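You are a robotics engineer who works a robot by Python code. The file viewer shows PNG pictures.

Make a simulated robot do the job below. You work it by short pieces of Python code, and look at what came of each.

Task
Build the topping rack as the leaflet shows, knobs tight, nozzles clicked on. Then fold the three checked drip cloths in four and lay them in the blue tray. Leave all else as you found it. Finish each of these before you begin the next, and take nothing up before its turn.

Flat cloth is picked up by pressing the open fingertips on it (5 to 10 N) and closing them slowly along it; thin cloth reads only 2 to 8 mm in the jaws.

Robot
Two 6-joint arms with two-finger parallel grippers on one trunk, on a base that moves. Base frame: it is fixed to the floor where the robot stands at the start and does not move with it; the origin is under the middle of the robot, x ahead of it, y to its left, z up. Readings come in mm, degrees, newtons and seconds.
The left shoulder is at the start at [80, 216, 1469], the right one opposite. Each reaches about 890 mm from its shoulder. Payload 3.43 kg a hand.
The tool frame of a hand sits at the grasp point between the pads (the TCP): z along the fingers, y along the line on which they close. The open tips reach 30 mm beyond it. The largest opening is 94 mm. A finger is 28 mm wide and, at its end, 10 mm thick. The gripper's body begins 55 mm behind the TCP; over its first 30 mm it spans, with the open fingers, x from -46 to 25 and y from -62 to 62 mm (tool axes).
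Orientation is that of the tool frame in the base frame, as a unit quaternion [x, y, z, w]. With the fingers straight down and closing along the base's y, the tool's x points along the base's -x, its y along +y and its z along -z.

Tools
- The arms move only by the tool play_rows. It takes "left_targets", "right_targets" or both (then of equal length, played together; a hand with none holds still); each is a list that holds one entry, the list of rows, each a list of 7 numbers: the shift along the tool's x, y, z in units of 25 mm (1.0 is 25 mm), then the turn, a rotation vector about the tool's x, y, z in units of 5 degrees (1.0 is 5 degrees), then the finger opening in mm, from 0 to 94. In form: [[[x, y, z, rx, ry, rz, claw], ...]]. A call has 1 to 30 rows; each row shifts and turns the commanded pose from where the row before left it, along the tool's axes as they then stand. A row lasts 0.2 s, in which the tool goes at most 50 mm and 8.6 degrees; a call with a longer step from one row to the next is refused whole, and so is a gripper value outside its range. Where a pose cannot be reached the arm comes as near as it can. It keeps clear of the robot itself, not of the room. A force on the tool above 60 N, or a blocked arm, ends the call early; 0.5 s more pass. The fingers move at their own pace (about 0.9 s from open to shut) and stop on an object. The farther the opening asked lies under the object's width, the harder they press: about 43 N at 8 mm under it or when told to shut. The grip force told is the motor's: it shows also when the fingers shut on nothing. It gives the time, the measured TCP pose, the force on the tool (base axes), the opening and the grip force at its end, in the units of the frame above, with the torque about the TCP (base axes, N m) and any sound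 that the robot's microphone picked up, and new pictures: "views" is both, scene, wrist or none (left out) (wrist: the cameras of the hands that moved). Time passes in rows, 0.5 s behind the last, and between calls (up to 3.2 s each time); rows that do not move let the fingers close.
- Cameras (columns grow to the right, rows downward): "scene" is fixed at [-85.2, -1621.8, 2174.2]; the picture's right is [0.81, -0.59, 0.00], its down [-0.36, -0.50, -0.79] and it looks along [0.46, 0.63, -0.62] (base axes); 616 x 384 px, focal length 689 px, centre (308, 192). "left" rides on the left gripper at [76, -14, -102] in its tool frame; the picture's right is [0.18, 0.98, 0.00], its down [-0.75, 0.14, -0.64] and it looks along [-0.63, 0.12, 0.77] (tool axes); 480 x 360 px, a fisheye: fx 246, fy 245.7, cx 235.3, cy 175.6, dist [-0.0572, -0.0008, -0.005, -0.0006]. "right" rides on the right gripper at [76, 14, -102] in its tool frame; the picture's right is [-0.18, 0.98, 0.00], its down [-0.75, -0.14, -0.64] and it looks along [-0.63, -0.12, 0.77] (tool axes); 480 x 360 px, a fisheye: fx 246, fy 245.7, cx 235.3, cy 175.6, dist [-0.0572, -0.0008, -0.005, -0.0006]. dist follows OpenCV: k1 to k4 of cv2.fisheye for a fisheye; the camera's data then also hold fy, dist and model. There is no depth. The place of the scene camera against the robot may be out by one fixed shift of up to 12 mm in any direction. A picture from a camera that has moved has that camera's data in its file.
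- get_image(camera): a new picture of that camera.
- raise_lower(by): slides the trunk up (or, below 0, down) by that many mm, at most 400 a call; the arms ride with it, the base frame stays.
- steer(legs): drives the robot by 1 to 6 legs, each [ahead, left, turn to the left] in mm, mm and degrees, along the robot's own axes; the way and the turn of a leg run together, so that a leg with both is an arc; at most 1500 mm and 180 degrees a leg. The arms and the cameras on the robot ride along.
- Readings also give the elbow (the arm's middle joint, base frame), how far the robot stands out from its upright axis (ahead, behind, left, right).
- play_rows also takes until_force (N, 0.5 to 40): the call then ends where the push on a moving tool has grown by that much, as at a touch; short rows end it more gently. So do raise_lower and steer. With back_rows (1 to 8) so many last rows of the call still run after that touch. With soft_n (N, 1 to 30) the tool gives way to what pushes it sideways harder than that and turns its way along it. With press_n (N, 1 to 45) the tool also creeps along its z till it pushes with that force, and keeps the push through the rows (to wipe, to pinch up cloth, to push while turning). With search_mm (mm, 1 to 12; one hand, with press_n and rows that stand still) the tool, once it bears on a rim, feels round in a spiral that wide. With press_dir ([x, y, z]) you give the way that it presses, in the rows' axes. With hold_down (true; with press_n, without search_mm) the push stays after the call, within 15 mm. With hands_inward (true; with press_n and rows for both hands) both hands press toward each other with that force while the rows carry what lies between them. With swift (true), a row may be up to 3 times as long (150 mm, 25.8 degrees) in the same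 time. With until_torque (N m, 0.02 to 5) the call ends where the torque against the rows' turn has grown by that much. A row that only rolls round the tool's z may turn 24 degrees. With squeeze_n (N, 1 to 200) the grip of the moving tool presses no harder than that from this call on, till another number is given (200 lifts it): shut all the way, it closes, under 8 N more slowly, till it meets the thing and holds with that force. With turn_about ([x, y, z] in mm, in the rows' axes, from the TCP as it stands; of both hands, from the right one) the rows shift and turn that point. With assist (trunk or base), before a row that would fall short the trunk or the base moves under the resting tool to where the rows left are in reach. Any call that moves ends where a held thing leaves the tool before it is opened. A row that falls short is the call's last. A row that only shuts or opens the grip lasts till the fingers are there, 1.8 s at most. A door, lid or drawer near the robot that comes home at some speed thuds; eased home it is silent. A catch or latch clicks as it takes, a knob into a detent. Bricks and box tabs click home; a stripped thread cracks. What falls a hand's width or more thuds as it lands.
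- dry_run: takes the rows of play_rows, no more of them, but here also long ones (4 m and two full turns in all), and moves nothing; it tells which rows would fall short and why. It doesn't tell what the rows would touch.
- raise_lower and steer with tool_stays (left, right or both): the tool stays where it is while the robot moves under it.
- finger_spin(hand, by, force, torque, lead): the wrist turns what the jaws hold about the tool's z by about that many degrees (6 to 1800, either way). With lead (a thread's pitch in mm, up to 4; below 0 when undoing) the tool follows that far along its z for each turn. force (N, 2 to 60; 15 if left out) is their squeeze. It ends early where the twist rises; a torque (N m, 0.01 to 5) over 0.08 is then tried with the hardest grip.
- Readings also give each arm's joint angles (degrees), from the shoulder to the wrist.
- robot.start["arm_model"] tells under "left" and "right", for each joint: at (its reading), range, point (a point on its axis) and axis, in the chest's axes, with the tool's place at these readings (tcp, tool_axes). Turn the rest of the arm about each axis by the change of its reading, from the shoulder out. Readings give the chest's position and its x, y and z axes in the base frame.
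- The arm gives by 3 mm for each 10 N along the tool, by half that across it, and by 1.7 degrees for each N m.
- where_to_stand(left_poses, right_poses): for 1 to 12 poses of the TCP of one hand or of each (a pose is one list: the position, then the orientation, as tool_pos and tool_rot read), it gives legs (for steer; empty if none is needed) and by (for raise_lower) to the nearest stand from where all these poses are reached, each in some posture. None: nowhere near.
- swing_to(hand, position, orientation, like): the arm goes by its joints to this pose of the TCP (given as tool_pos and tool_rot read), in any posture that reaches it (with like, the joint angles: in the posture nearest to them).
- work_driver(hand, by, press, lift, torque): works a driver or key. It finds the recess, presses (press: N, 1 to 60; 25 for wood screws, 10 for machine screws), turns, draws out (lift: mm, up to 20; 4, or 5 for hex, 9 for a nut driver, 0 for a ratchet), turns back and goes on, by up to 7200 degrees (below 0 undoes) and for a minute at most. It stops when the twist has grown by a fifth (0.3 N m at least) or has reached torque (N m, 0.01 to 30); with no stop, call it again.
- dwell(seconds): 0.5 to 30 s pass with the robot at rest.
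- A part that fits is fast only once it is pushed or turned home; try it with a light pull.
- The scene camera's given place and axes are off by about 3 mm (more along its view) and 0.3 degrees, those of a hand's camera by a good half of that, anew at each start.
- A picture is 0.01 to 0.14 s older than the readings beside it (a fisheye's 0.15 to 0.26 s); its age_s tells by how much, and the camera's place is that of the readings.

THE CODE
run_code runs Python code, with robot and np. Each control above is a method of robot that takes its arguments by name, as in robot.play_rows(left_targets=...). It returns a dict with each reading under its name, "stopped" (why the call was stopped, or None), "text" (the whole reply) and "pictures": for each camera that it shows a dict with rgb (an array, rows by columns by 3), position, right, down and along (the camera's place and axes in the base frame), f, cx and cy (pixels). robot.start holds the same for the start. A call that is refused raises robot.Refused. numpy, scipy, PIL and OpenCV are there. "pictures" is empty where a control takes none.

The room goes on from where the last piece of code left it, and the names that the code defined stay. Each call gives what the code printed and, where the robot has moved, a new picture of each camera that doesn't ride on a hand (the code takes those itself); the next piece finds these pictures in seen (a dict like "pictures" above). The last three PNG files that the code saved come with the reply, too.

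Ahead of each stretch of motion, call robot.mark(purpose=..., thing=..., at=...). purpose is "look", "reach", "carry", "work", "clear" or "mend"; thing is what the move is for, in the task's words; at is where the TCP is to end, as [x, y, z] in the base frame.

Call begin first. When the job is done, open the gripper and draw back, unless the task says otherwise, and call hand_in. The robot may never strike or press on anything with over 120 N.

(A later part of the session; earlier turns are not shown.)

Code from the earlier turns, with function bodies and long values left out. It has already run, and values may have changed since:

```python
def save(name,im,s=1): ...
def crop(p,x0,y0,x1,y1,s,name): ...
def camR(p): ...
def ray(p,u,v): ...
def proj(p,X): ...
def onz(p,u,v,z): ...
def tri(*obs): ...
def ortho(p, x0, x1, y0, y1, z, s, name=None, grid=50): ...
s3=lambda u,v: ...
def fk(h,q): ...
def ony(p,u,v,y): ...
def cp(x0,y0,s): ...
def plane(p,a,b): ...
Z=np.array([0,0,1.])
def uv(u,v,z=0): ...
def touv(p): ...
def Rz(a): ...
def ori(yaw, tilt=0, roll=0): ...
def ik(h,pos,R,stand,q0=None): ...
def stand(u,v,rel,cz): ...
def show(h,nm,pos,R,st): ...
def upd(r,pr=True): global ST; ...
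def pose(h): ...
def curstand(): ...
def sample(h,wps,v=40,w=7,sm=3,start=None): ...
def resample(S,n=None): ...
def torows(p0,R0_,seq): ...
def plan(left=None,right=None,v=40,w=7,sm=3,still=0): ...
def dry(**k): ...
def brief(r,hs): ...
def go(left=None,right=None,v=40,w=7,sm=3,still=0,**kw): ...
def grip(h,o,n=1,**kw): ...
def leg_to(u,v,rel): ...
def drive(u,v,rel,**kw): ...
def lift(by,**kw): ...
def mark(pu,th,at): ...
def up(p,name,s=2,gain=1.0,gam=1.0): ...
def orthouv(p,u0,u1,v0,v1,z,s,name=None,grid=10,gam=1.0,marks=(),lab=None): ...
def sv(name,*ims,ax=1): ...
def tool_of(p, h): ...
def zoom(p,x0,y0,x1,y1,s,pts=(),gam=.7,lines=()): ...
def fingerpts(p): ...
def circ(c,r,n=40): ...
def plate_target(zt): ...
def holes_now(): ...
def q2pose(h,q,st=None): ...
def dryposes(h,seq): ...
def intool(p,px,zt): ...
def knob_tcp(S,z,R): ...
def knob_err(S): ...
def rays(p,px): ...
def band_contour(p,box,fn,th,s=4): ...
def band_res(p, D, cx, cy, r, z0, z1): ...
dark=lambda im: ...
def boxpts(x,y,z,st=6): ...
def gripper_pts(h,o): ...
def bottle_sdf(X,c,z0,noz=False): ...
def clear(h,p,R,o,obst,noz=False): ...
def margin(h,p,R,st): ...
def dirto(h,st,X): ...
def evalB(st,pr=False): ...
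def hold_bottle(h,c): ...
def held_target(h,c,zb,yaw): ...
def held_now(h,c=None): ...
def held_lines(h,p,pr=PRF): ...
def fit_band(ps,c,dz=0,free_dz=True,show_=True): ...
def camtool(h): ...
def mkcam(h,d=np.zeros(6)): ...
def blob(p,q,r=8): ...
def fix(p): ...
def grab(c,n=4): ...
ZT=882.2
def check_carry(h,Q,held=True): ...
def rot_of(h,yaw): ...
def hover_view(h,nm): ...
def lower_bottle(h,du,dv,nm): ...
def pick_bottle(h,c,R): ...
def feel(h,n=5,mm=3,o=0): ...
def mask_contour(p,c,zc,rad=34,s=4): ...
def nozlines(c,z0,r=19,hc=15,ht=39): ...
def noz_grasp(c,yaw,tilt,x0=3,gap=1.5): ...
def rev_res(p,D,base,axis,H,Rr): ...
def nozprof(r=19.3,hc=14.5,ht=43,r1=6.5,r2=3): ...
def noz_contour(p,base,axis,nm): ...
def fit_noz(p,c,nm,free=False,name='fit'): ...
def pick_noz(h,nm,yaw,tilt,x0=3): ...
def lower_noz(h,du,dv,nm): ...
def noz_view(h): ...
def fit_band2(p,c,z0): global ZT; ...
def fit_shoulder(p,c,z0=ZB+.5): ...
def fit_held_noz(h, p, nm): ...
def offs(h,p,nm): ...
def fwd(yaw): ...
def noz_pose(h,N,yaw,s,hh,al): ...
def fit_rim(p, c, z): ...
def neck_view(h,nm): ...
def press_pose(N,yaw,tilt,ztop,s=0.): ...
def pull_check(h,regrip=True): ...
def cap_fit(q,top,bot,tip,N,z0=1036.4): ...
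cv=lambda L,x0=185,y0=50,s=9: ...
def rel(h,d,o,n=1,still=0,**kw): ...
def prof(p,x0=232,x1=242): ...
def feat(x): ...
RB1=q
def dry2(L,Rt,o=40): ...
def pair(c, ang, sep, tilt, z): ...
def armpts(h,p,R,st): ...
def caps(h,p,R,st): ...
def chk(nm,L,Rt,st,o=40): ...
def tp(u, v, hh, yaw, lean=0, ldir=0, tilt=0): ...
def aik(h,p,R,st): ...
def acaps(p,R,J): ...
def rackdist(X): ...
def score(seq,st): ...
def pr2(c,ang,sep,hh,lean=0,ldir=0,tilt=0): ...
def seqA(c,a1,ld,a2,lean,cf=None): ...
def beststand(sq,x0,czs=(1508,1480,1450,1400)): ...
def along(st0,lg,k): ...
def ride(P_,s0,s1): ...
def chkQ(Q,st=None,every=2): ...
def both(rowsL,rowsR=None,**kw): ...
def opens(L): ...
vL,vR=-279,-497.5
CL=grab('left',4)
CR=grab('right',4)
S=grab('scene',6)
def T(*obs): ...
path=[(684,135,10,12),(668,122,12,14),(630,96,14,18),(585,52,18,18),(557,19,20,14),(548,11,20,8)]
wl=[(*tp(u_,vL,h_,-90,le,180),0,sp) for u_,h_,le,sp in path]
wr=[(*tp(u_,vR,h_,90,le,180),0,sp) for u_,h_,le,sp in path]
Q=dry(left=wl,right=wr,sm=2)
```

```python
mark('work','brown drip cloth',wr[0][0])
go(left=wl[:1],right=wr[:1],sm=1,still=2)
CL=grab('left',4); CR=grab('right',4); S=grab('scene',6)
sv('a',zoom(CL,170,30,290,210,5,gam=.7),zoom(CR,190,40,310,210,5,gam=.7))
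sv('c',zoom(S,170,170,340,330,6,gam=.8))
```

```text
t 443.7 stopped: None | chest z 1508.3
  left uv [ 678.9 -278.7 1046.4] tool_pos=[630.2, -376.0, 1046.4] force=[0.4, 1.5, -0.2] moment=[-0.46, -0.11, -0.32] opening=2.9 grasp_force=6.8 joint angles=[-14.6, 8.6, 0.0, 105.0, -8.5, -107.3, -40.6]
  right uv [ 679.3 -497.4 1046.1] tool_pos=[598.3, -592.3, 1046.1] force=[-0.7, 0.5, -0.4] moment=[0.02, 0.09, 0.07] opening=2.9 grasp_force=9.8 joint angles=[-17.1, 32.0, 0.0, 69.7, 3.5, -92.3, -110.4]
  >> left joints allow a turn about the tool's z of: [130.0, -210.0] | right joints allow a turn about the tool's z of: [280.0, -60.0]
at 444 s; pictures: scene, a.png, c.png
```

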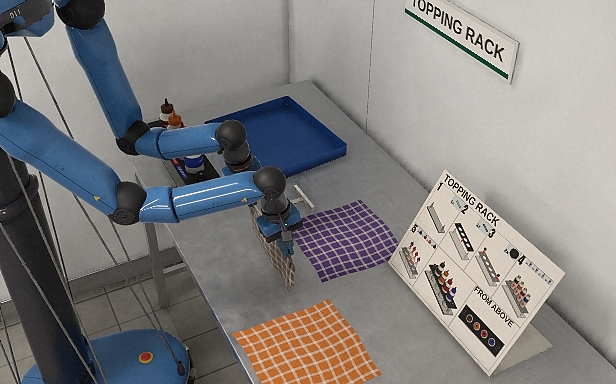

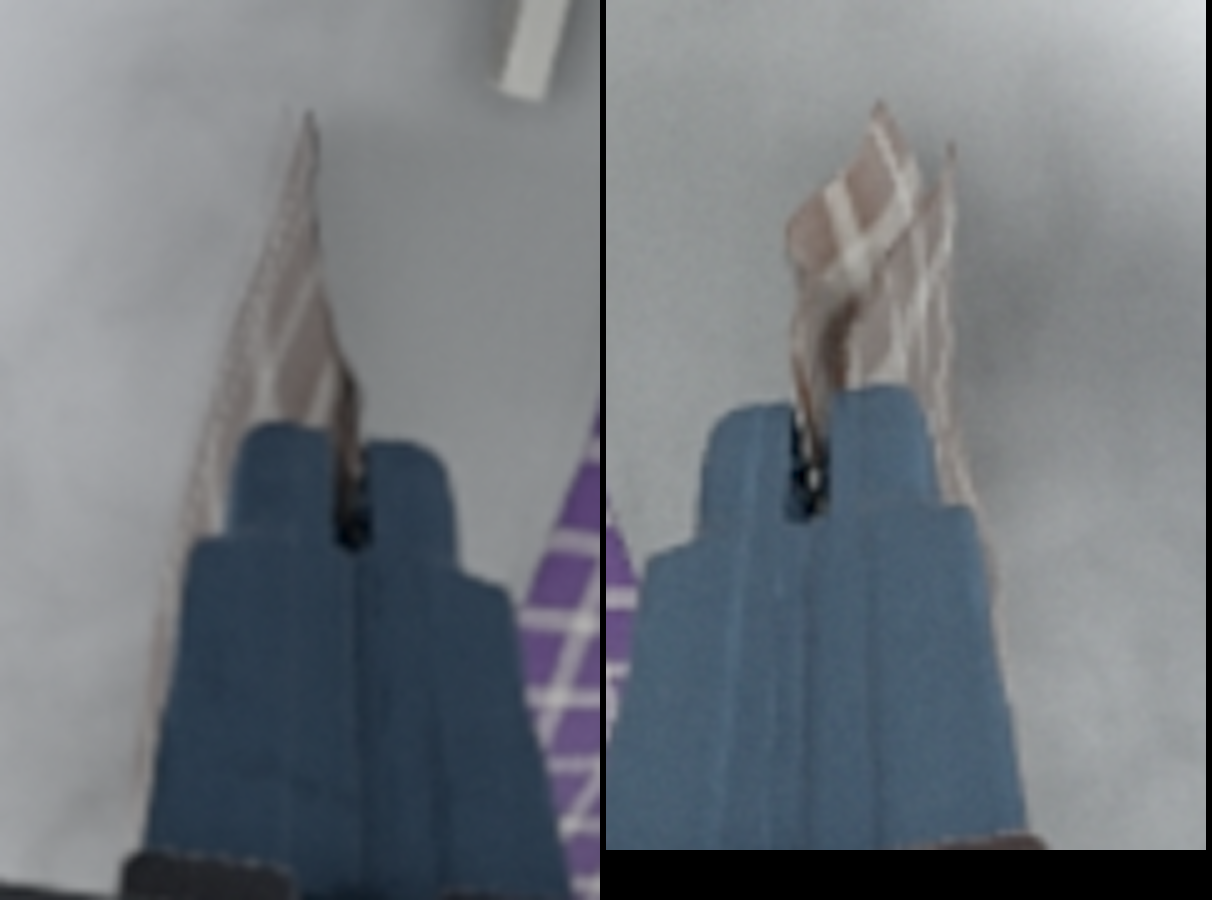

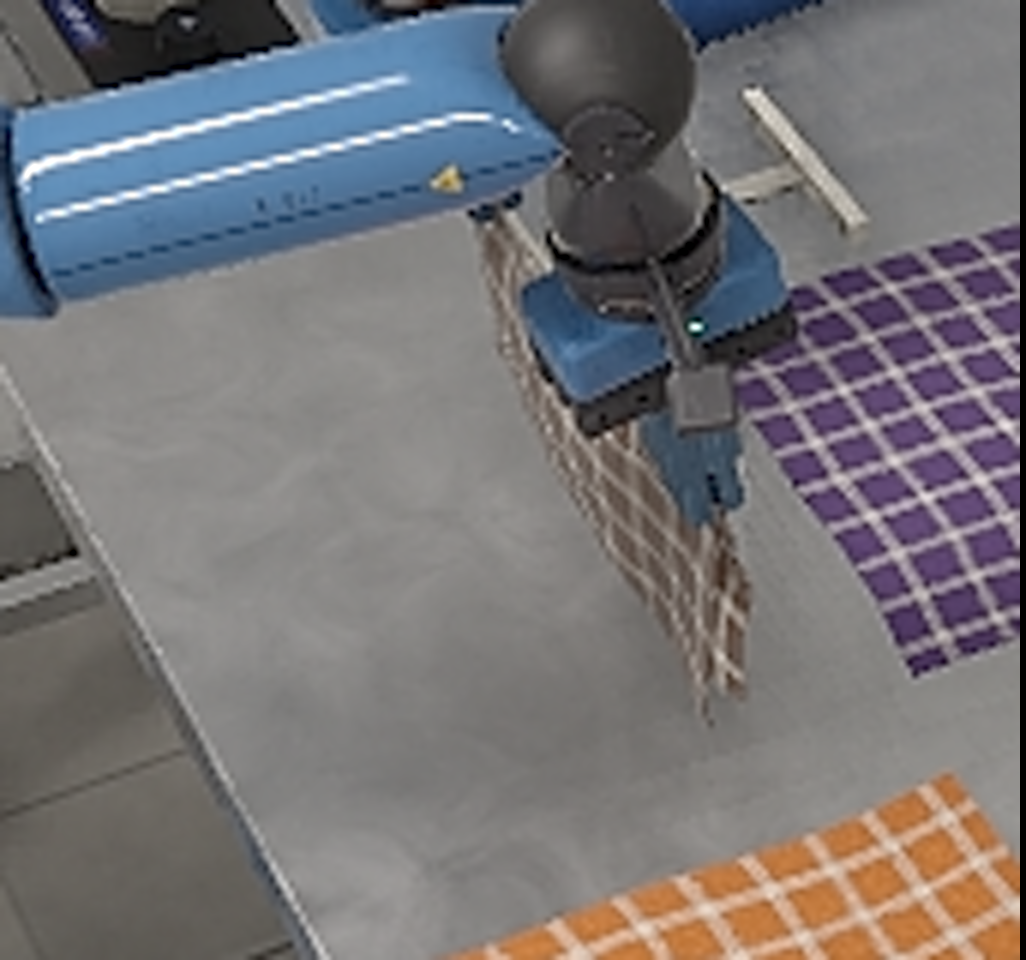

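```python
mark('work','brown drip cloth',wr[-1][0])
go(left=wl[1:],right=wr[1:],sm=2,still=2)
CL=grab('left',4); CR=grab('right',4); S=grab('scene',6)
sv('b',zoom(CL,0,0,480,360,2,gam=.8),zoom(CR,0,0,480,360,2,gam=.8))
sv('c',zoom(S,170,170,340,330,6,gam=.8))
```

```text
t 447.8 stopped: None | chest z 1508.3
  left uv [ 537.  -280.   922.1] tool_pos=[489.7, -356.3, 922.1] force=[0.1, 3.3, 1.0] moment=[-0.61, 0.0, -0.19] opening=2.9 grasp_force=7.5 joint angles=[-40.0, -5.4, 0.0, 96.9, -19.1, -87.2, -11.8]
  right uv [ 536.7 -497.1  921.7] tool_pos=[457.3, -571.0, 921.7] force=[1.2, -0.1, -0.7] moment=[-0.01, 0.3, 0.06] opening=3.0 grasp_force=9.0 joint angles=[-7.8, 4.3, 0.0, 86.1, 10.1, -73.4, -121.2]
  >> left joints allow a turn about the tool's z of: [160.0, -180.0] | right joints allow a turn about the tool's z of: [290.0, -50.0]
at 448 s; pictures: scene, b.png, c.png
```

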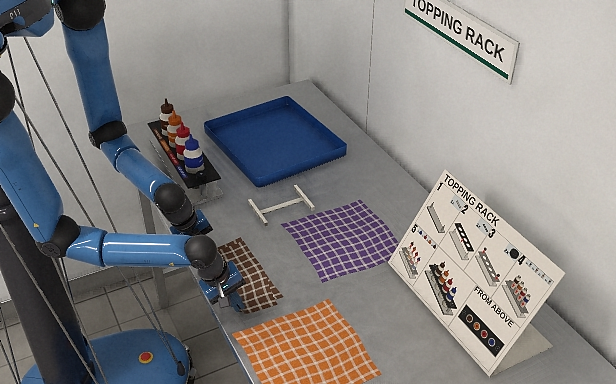

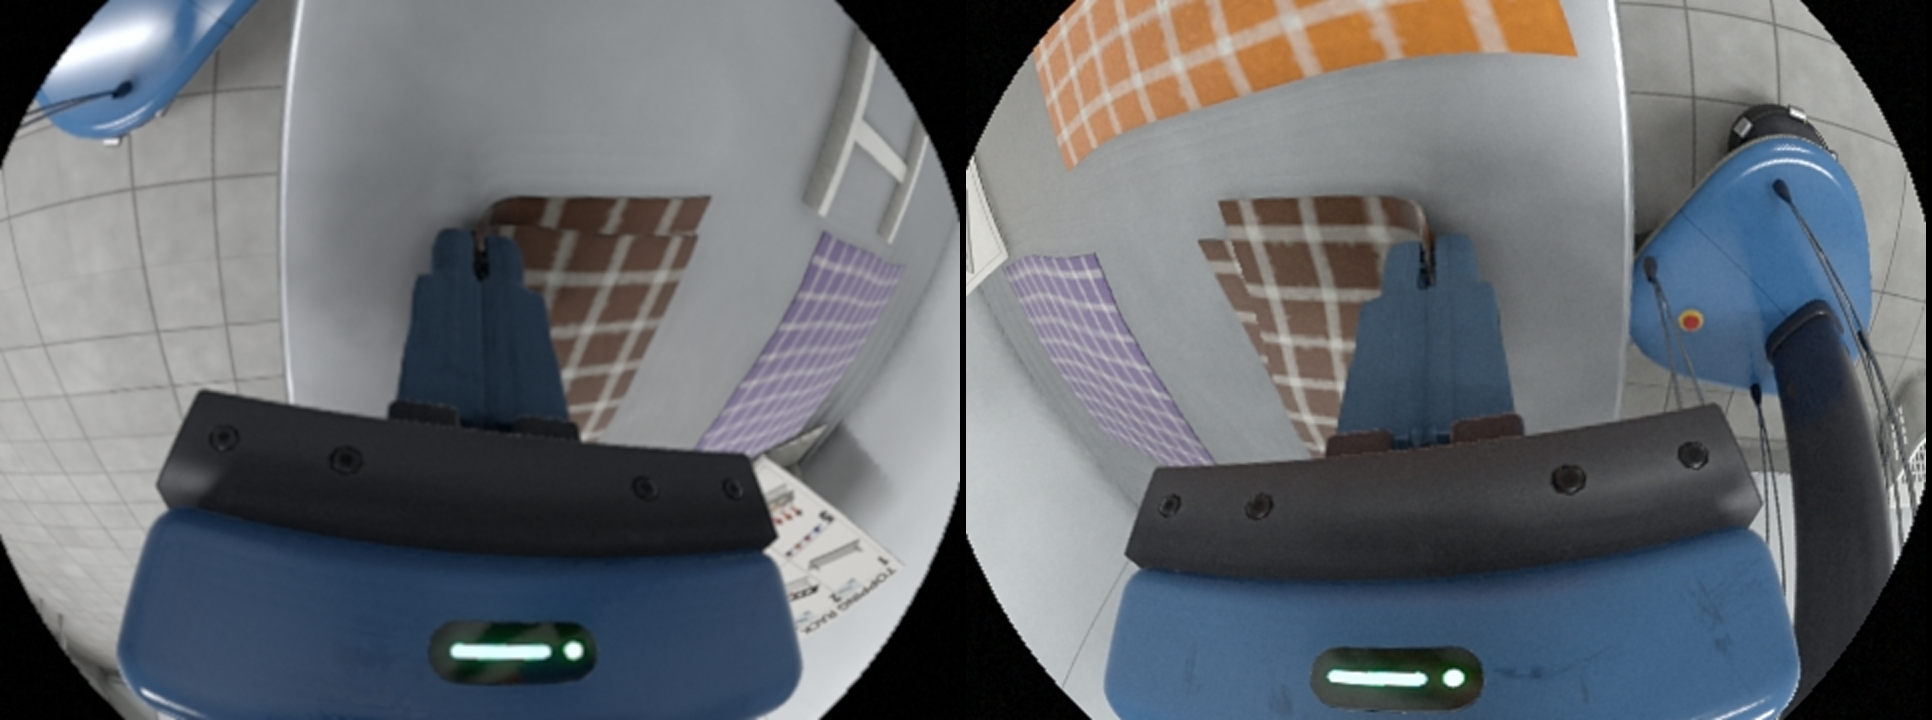

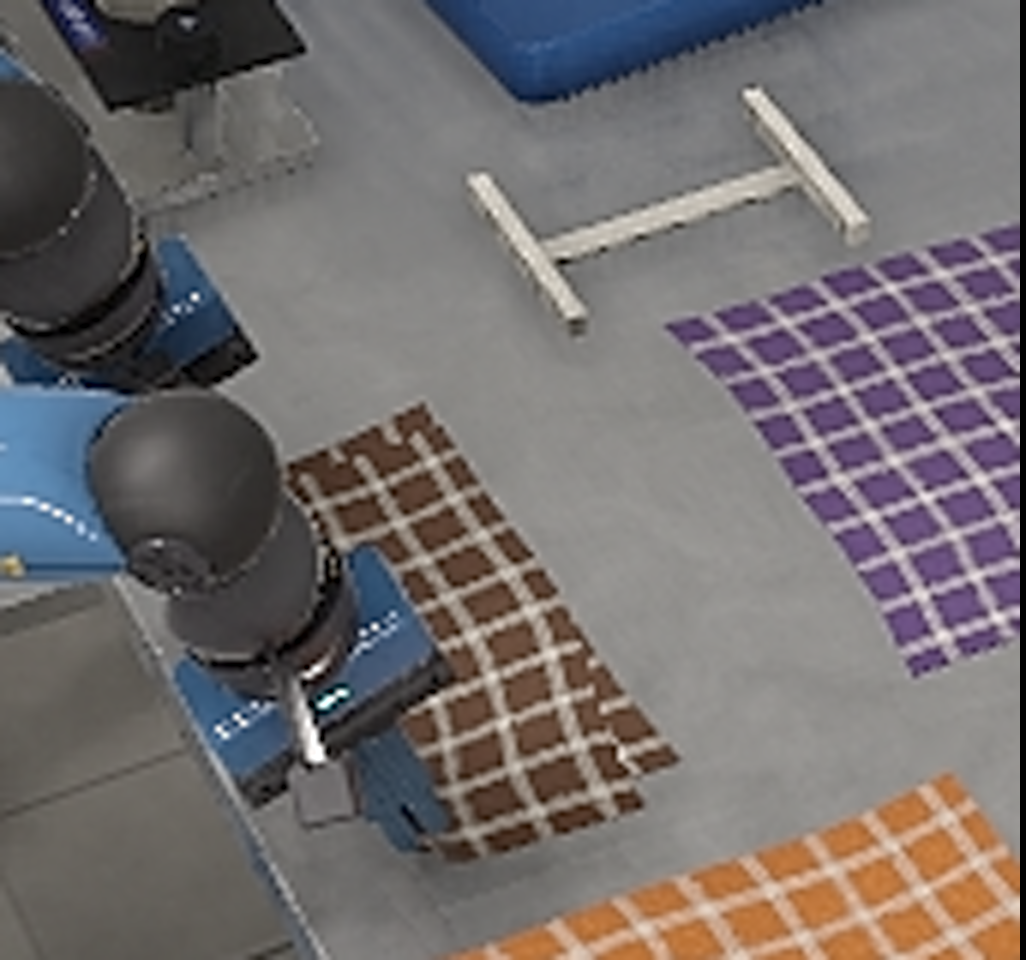

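```python
path=[(520,12,22,24,10),(506,16,22,24,10),(502,50,18,30,20)]
wl=[(*tp(u_,vL,h_,-90,le,180),o_,sp) for u_,h_,le,o_,sp in path]; wr=[(*tp(u_,vR,h_,90,le,180),o_,sp) for u_,h_,le,o_,sp in path]
mark('clear','brown drip cloth',wr[-1][0])
both(opens([24]))
Q=plan(wl,wr,sm=2)[1]; chkQ(Q)
go(left=wl,right=wr,sm=2,still=2)
CL=grab('left',4); CR=grab('right',4); S=grab('scene',6)
sv('b',zoom(CL,0,0,480,360,2,gam=.8),zoom(CR,0,0,480,360,2,gam=.8))
sv('a',orthouv(CL,470,720,-420,-220,ZT+1.5,3,grid=10,lab=50),orthouv(CR,470,720,-550,-350,ZT+1.5,3,grid=10,lab=50))
sv('c',zoom(S,170,170,340,330,6,gam=.8))
```

```text
t 448.5 stopped: None | chest z 1508.3
  left uv [ 537.1 -280.1  921.9] tool_pos=[489.8, -356.4, 921.9] force=[0.6, 3.3, 0.9] moment=[-0.61, 0.03, -0.18] opening=23.9 grasp_force=0.0 joint angles=[-40.0, -5.4, 0.0, 96.9, -19.1, -87.2, -11.8]
  right uv [ 536.8 -497.3  921.5] tool_pos=[457.4, -571.2, 921.5] force=[1.3, -0.2, -0.8] moment=[-0.02, 0.26, 0.08] opening=24.0 grasp_force=0.1 joint angles=[-7.8, 4.4, 0.0, 86.0, 10.1, -73.3, -121.3]
  >> left joints allow a turn about the tool's z of: [160.0, -180.0] | right joints allow a turn about the tool's z of: [290.0, -50.0]
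margin (np.float64(6.406791209901371), '5lj1') gripper-obst [144. 389.] gripper-gripper 117
t 450.6 stopped: None | chest z 1508.3
  left uv [ 491.6 -278.2  960.4] tool_pos=[445.1, -347.8, 960.4] force=[0.8, 1.6, 0.8] moment=[-0.42, 0.11, -0.22] opening=29.9 grasp_force=0.1 joint angles=[-47.3, -6.9, 0.0, 105.5, -18.5, -96.4, -7.6]
  right uv [ 491.6 -497.5  961.4] tool_pos=[412.7, -564.7, 961.4] force=[1.1, 0.6, -1.0] moment=[0.12, 0.16, -0.13] opening=30.0 grasp_force=0.1 joint angles=[-4.4, -1.3, 0.0, 99.9, 10.2, -83.2, -123.0]
  >> left joints allow a turn about the tool's z of: [160.0, -180.0] | right joints allow a turn about the tool's z of: [290.0, -50.0]
at 451 s; pictures: scene, b.png, a.png, c.png
```

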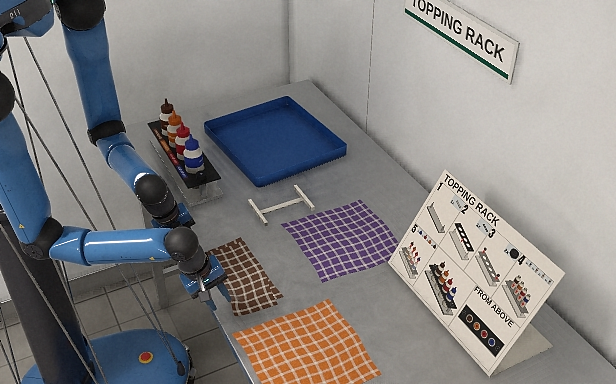

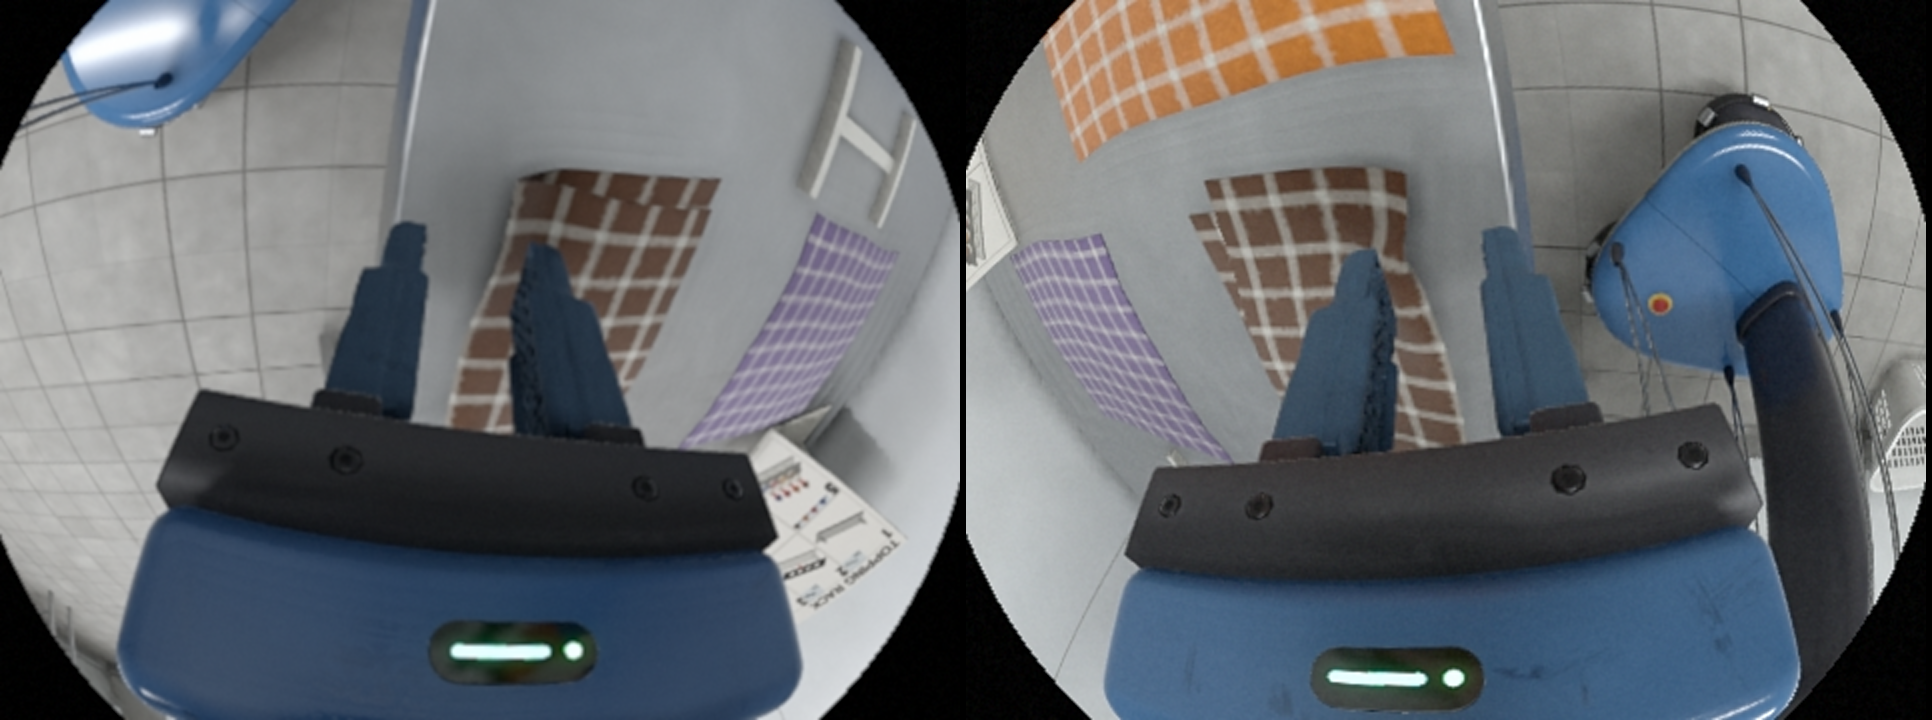

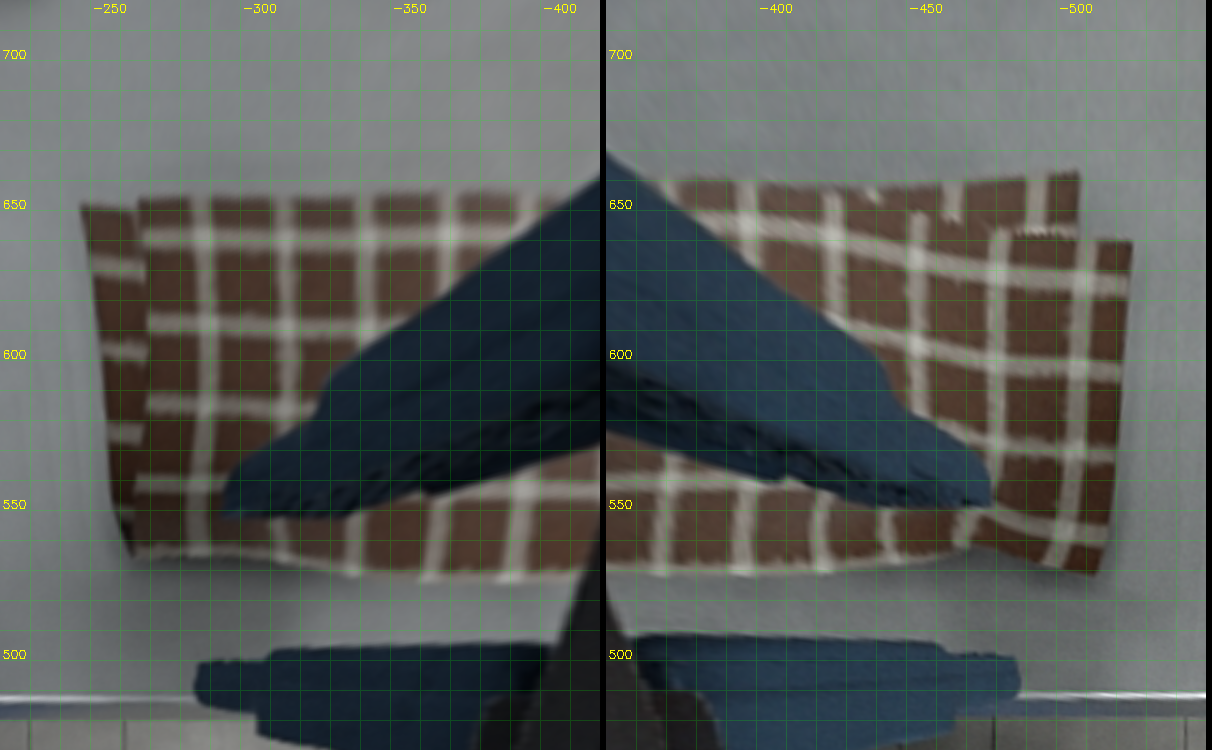

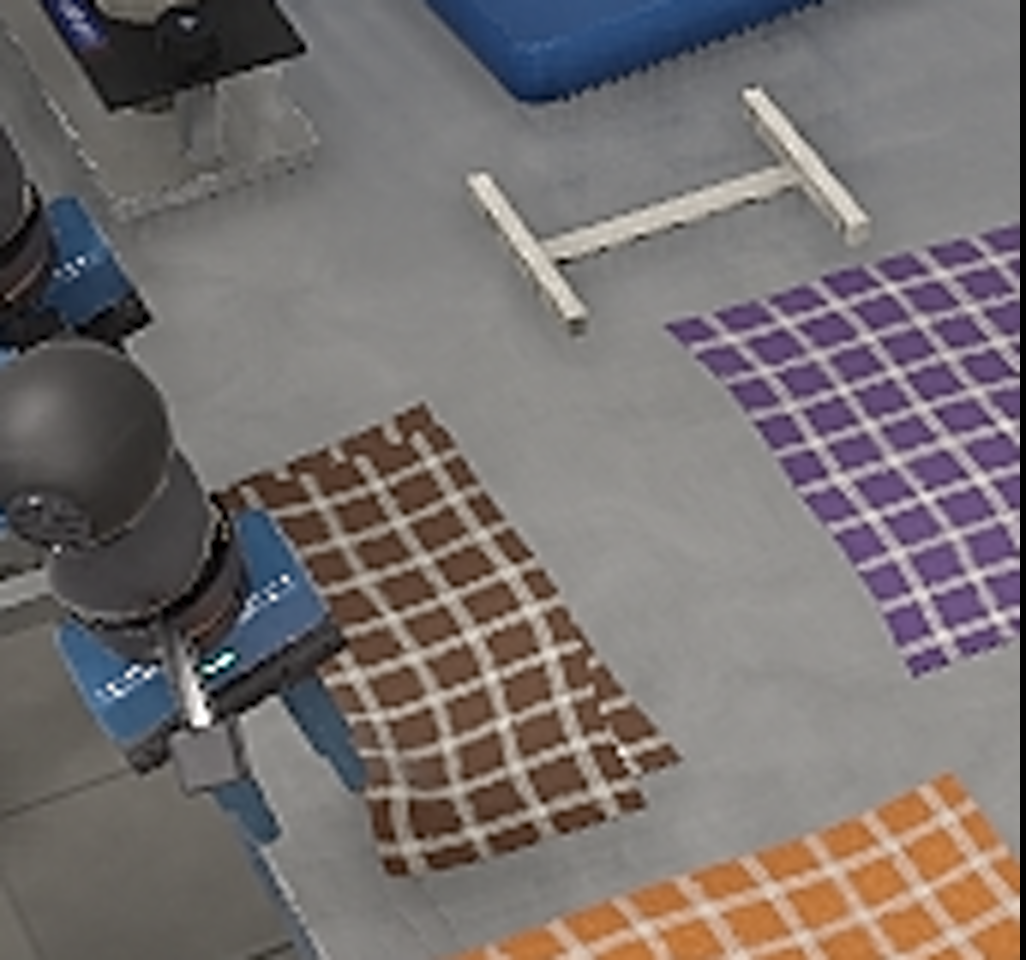

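```python
c2=(595,-387)
H2=pr2(c2,-90,100,60,tilt=2)
M2=pr2((560,-387),-45,165,70,8,180,tilt=2)
wl=[(*M2[0],56),(*H2[0],56)]; wr=[(*M2[1],56),(*H2[1],56)]
Q=dry(left=wl,right=wr,sm=3); chkQ(Q)
chk('pick2',*pr2(c2,-90,98,0,tilt=2),curstand(),56); chk('lift2',*pr2(c2,-90,98,135,tilt=2),curstand(),5)
```

```text
rows 16
every row is in reach
margin (np.float64(5.2845363353621195), '15arms') gripper-obst [161. 269.] gripper-gripper 8
pick2      | l j=[-22, 24, 59, 2, -84, -121] e=0 obst=168 | r j=[-26, 9, 81, 0, -88, -11] e=0 obst=263 | arms 8 grip 6
lift2      | l j=[-22, 23, 84, 2, -109, -120] e=0 obst=166 | r j=[-26, 11, 103, 0, -112, -11] e=0 obst=294 | arms 10 grip 6
at 451 s; pictures: scene
```

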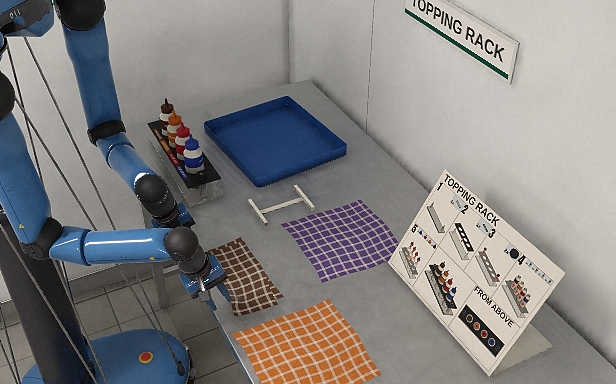

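```python
H2=pr2(c2,-90,101,60,tilt=3)
wl=[(*M2[0],56),(*H2[0],56)]; wr=[(*M2[1],56),(*H2[1],56)]
mark('reach','brown drip cloth',H2[1][0])
go(left=wl,right=wr,sm=3,still=2)
CL=grab('left',4); CR=grab('right',4); S=grab('scene',6)
sv('b',zoom(CL,0,0,480,360,2,gam=.8),zoom(CR,0,0,480,360,2,gam=.8))
sv('a',orthouv(CL,560,700,-550,-220,ZT+2,3,grid=10,lab=50),orthouv(CR,490,630,-550,-220,ZT+2,3,grid=10,lab=50),ax=0)
sv('c',zoom(S,170,170,340,330,6,gam=.8))
```

```text
t 454.4 stopped: None | chest z 1508.3
  left uv [ 647.7 -387.5  971.6] tool_pos=[583.3, -479.0, 971.6] force=[-1.2, 2.6, -0.7] moment=[-0.56, -0.24, -0.13] opening=56.4 grasp_force=0.0 joint angles=[-20.9, 23.1, 0.0, 71.2, 2.3, -96.1, -121.1]
  right uv [ 544.  -386.5  971.3] tool_pos=[480.9, -462.7, 971.3] force=[-0.9, 0.7, 0.1] moment=[-0.07, -0.05, -0.07] opening=54.8 grasp_force=0.1 joint angles=[-26.4, 8.0, 0.0, 92.5, 0.4, -97.9, -11.4]
  >> left joints allow a turn about the tool's z of: [50.0, -150.0] | right joints allow a turn about the tool's z of: [170.0, -160.0]
at 454 s; pictures: scene, b.png, a.png, c.png
```

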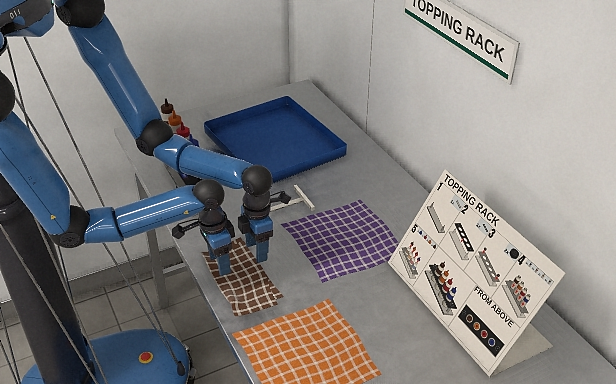

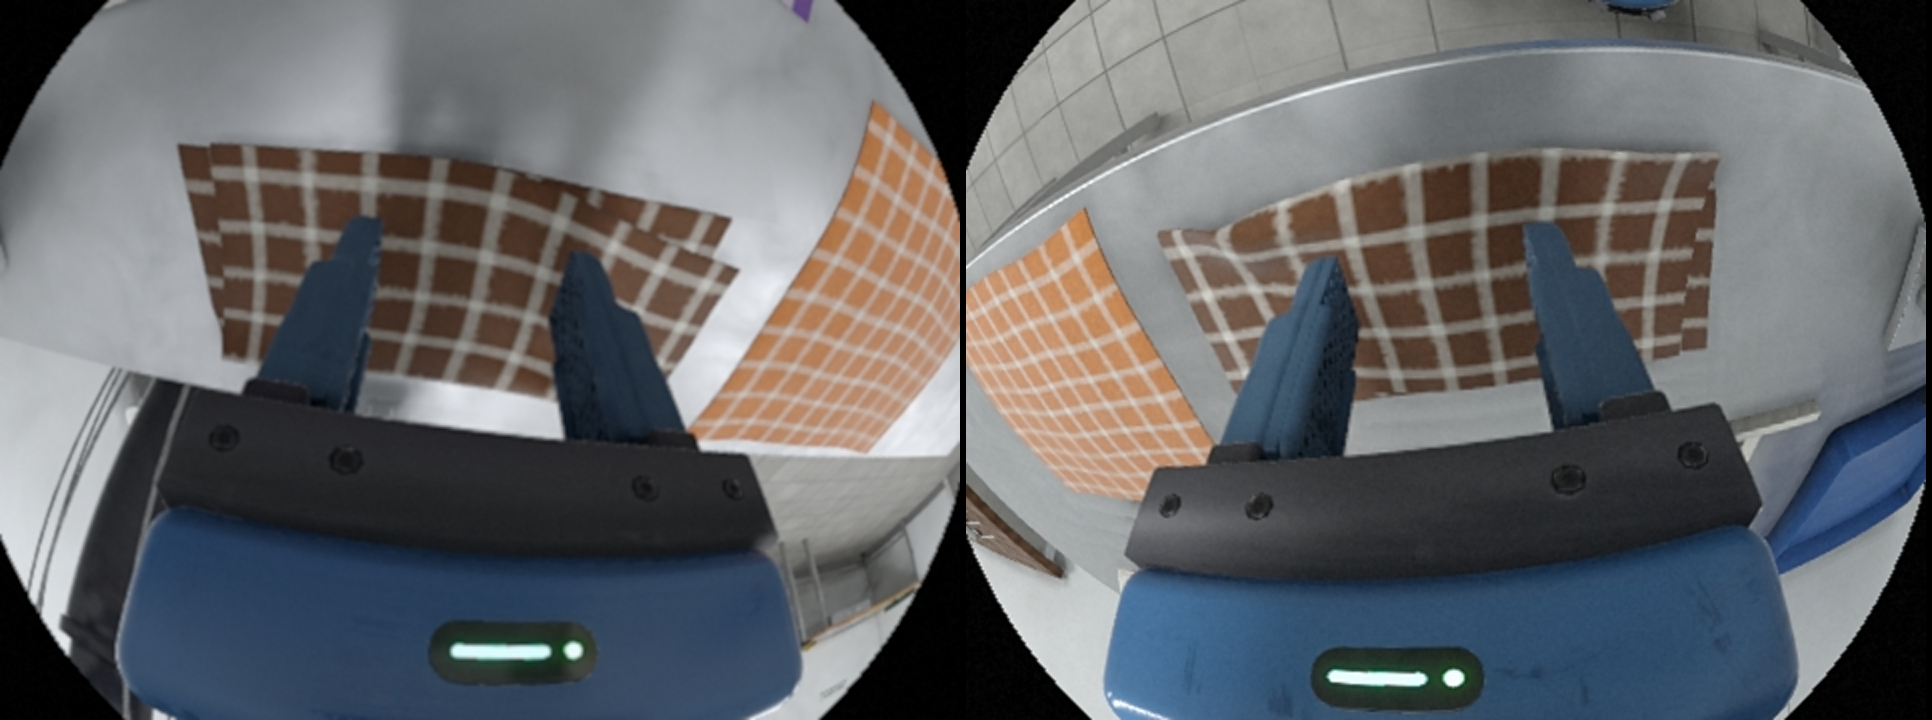

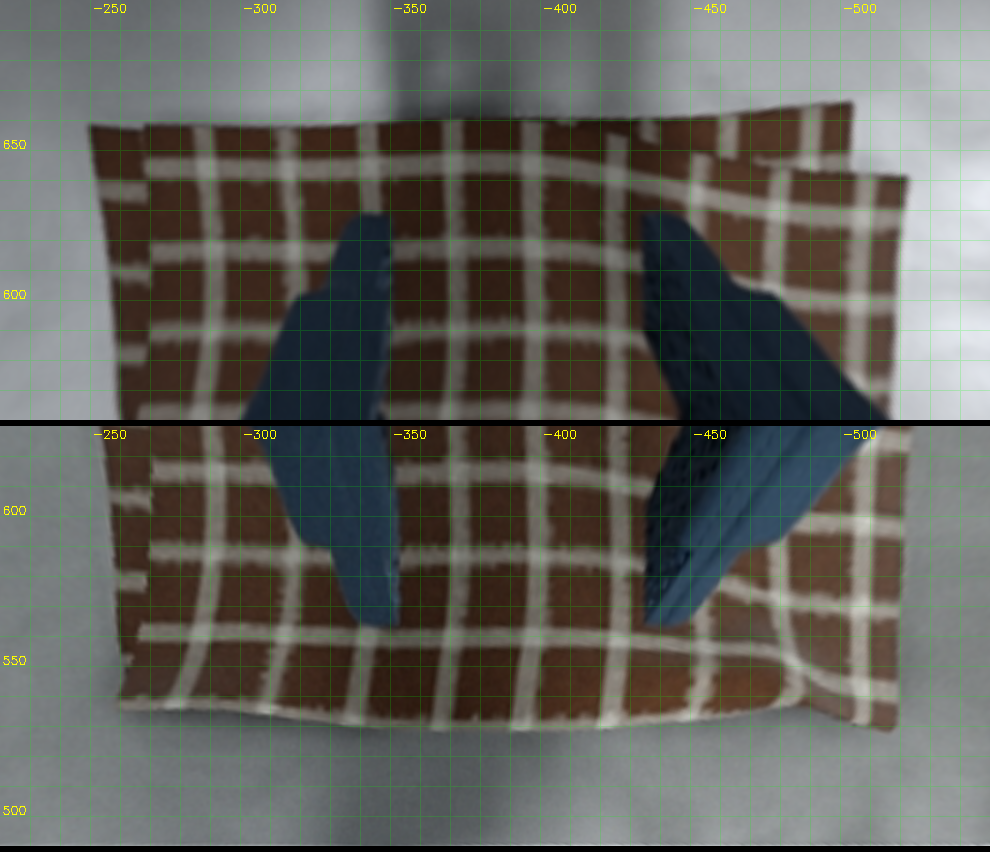

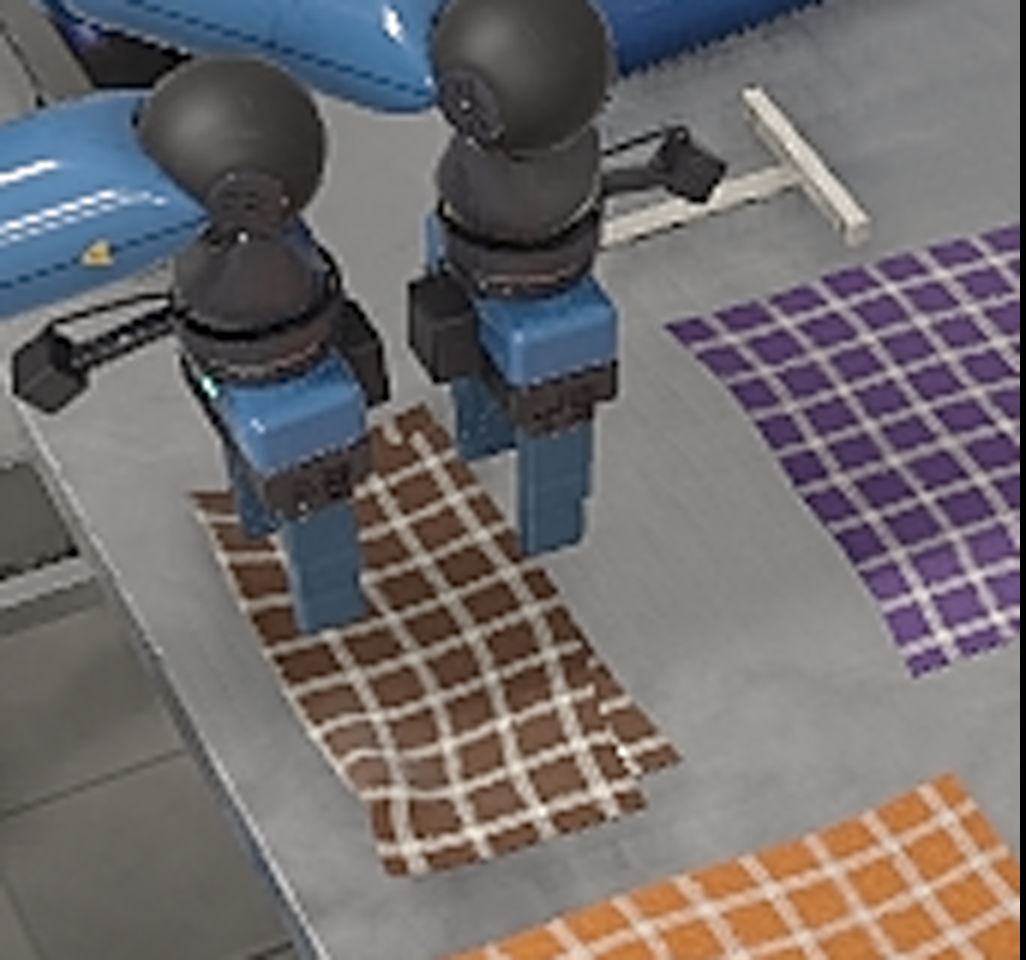

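```python
PL=tp(644,-388.5,7,-180,tilt=3); PR=tp(544,-390,7,0,tilt=3)
mark('reach','brown drip cloth',PR[0])
go(left=[(PL[0]+Z*12,PL[1],56,22),(*PL,56,8)],right=[(PR[0]+Z*12,PR[1],56,22),(*PR,56,8)],sm=2)
mark('work','brown drip cloth',PR[0]-Z*5)
both(opens([56,56,46,36,26,16,0,0]),press_n=8)
CL=grab('left',4); CR=grab('right',4); S=grab('scene',6)
sv('b',zoom(CL,60,40,420,240,3,gam=.7),zoom(CR,60,40,420,240,3,gam=.7),ax=0)
sv('a',orthouv(CL,560,700,-550,-220,ZT+2,3,grid=10,lab=50),orthouv(CR,490,630,-550,-220,ZT+2,3,grid=10,lab=50),ax=0)
sv('c',zoom(S,170,170,340,330,6,gam=.8))
```

```text
t 455.7 stopped: None | chest z 1508.3
  left uv [ 645.6 -388.5  918.8] tool_pos=[581.1, -479.7, 918.8] force=[-0.4, 1.2, 0.8] moment=[-0.19, -0.19, 0.02] opening=56.4 grasp_force=0.0 joint angles=[-21.0, 24.2, 0.0, 59.9, 2.8, -85.7, -121.4]
  right uv [ 542.4 -390.4  918.9] tool_pos=[478.7, -466.3, 918.9] force=[-0.6, -0.6, 1.2] moment=[0.23, -0.02, 0.09] opening=54.8 grasp_force=0.1 joint angles=[-25.9, 7.7, 0.0, 83.5, 0.3, -88.1, -12.0]
  >> left joints allow a turn about the tool's z of: [50.0, -150.0] | right joints allow a turn about the tool's z of: [150.0, -160.0]
t 464.1 stopped: None | chest z 1508.4
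  left uv [ 644.2 -389.3  918.1] tool_pos=[579.6, -480.2, 918.1] force=[-2.4, 2.5, 10.4] moment=[-0.14, -0.08, -0.15] opening=7.8 grasp_force=40.9 joint angles=[-21.2, 24.6, 0.0, 59.0, 2.6, -85.2, -121.4]
  right uv [ 543.  -389.9  912. ] tool_pos=[479.4, -465.9, 912.0] force=[0.5, -2.2, 8.3] moment=[0.1, -0.06, 0.06] opening=2.0 grasp_force=43.3 joint angles=[-25.7, 8.1, 0.0, 81.6, 0.8, -86.3, -11.9]
  >> left joints allow a turn about the tool's z of: [50.0, -150.0] | right joints allow a turn about the tool's z of: [180.0, -160.0]
at 464 s; pictures: scene, b.png, a.png, c.png
```

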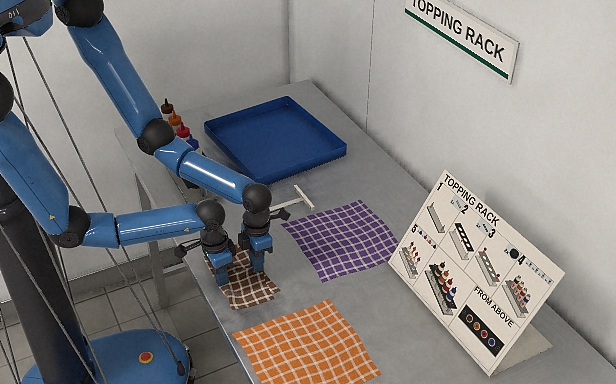

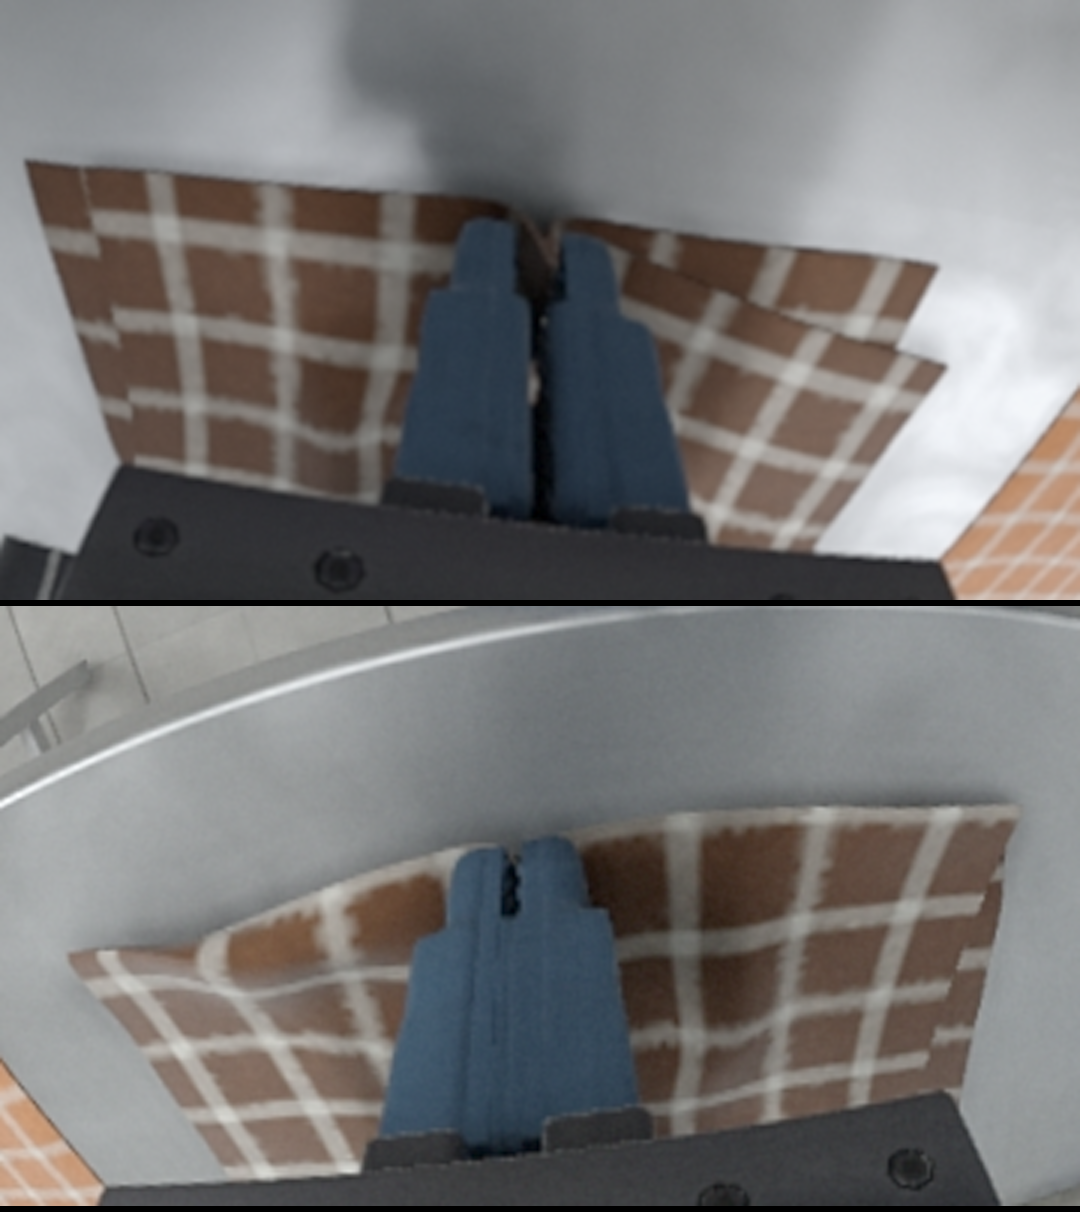

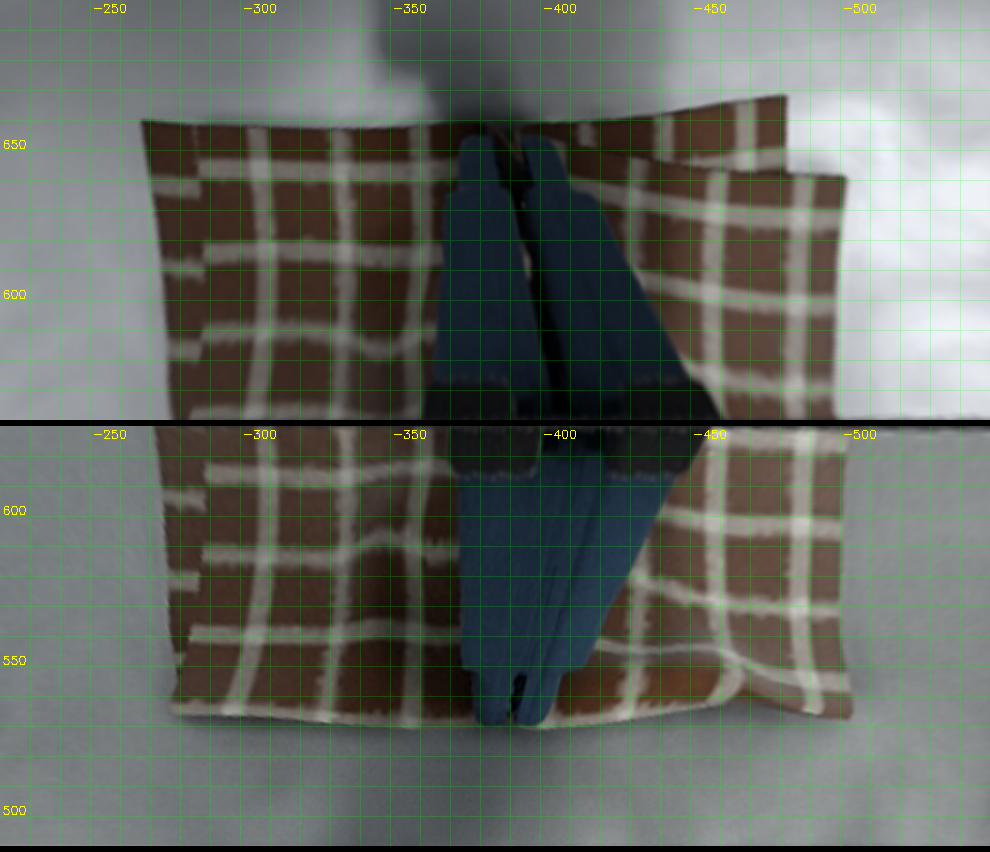

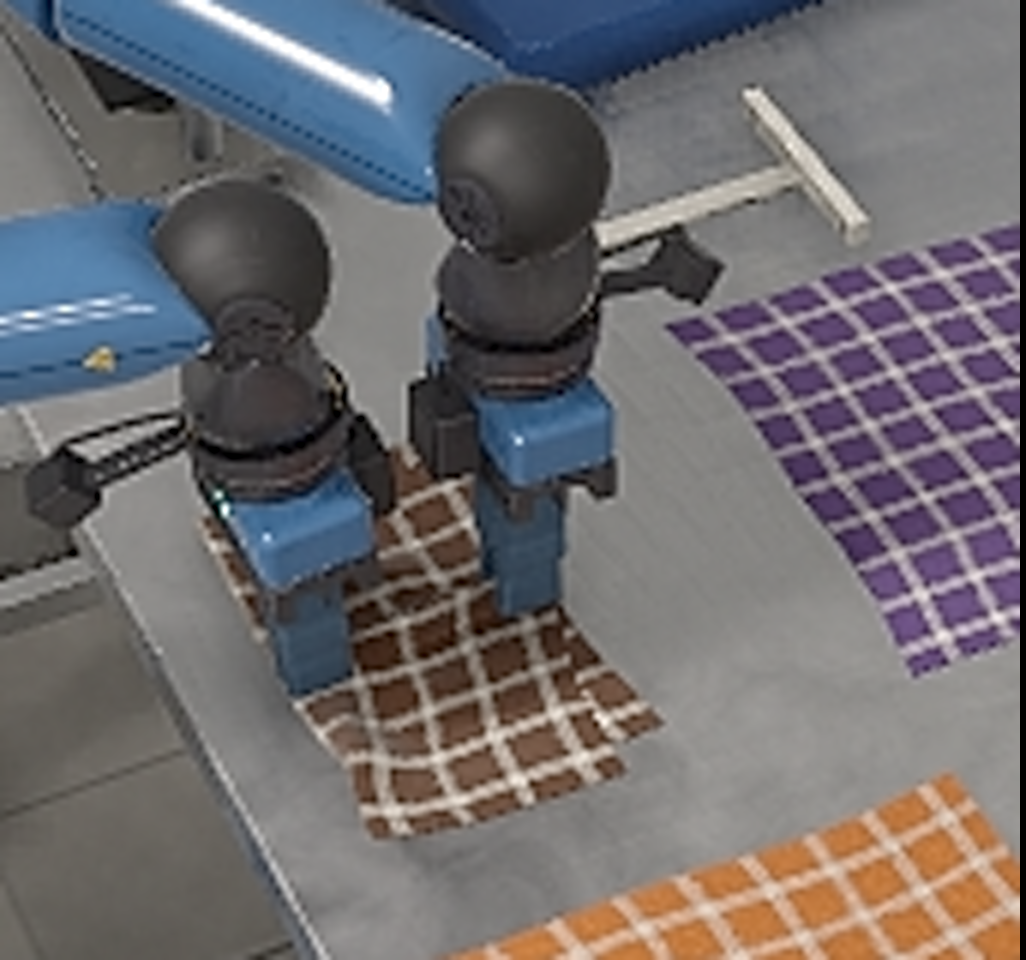

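```python
sv('a',zoom(S,195,88,355,196,9,gam=.6))
sv('b',orthouv(S,740,1160,-100,380,920,1.8,grid=20,lab=100,gam=.6),orthouv(S,740,1160,-100,380,ZT+4,1.8,grid=20,lab=100,gam=.6))
sv('c',orthouv(RB1,980,1160,-100,380,920,2,grid=20,lab=100,gam=.7),orthouv(RB1,980,1160,-100,380,ZT+2,2,grid=20,lab=100,gam=.7),ax=0)
```

```text
at 464 s; pictures: a.png, b.png, c.png
```

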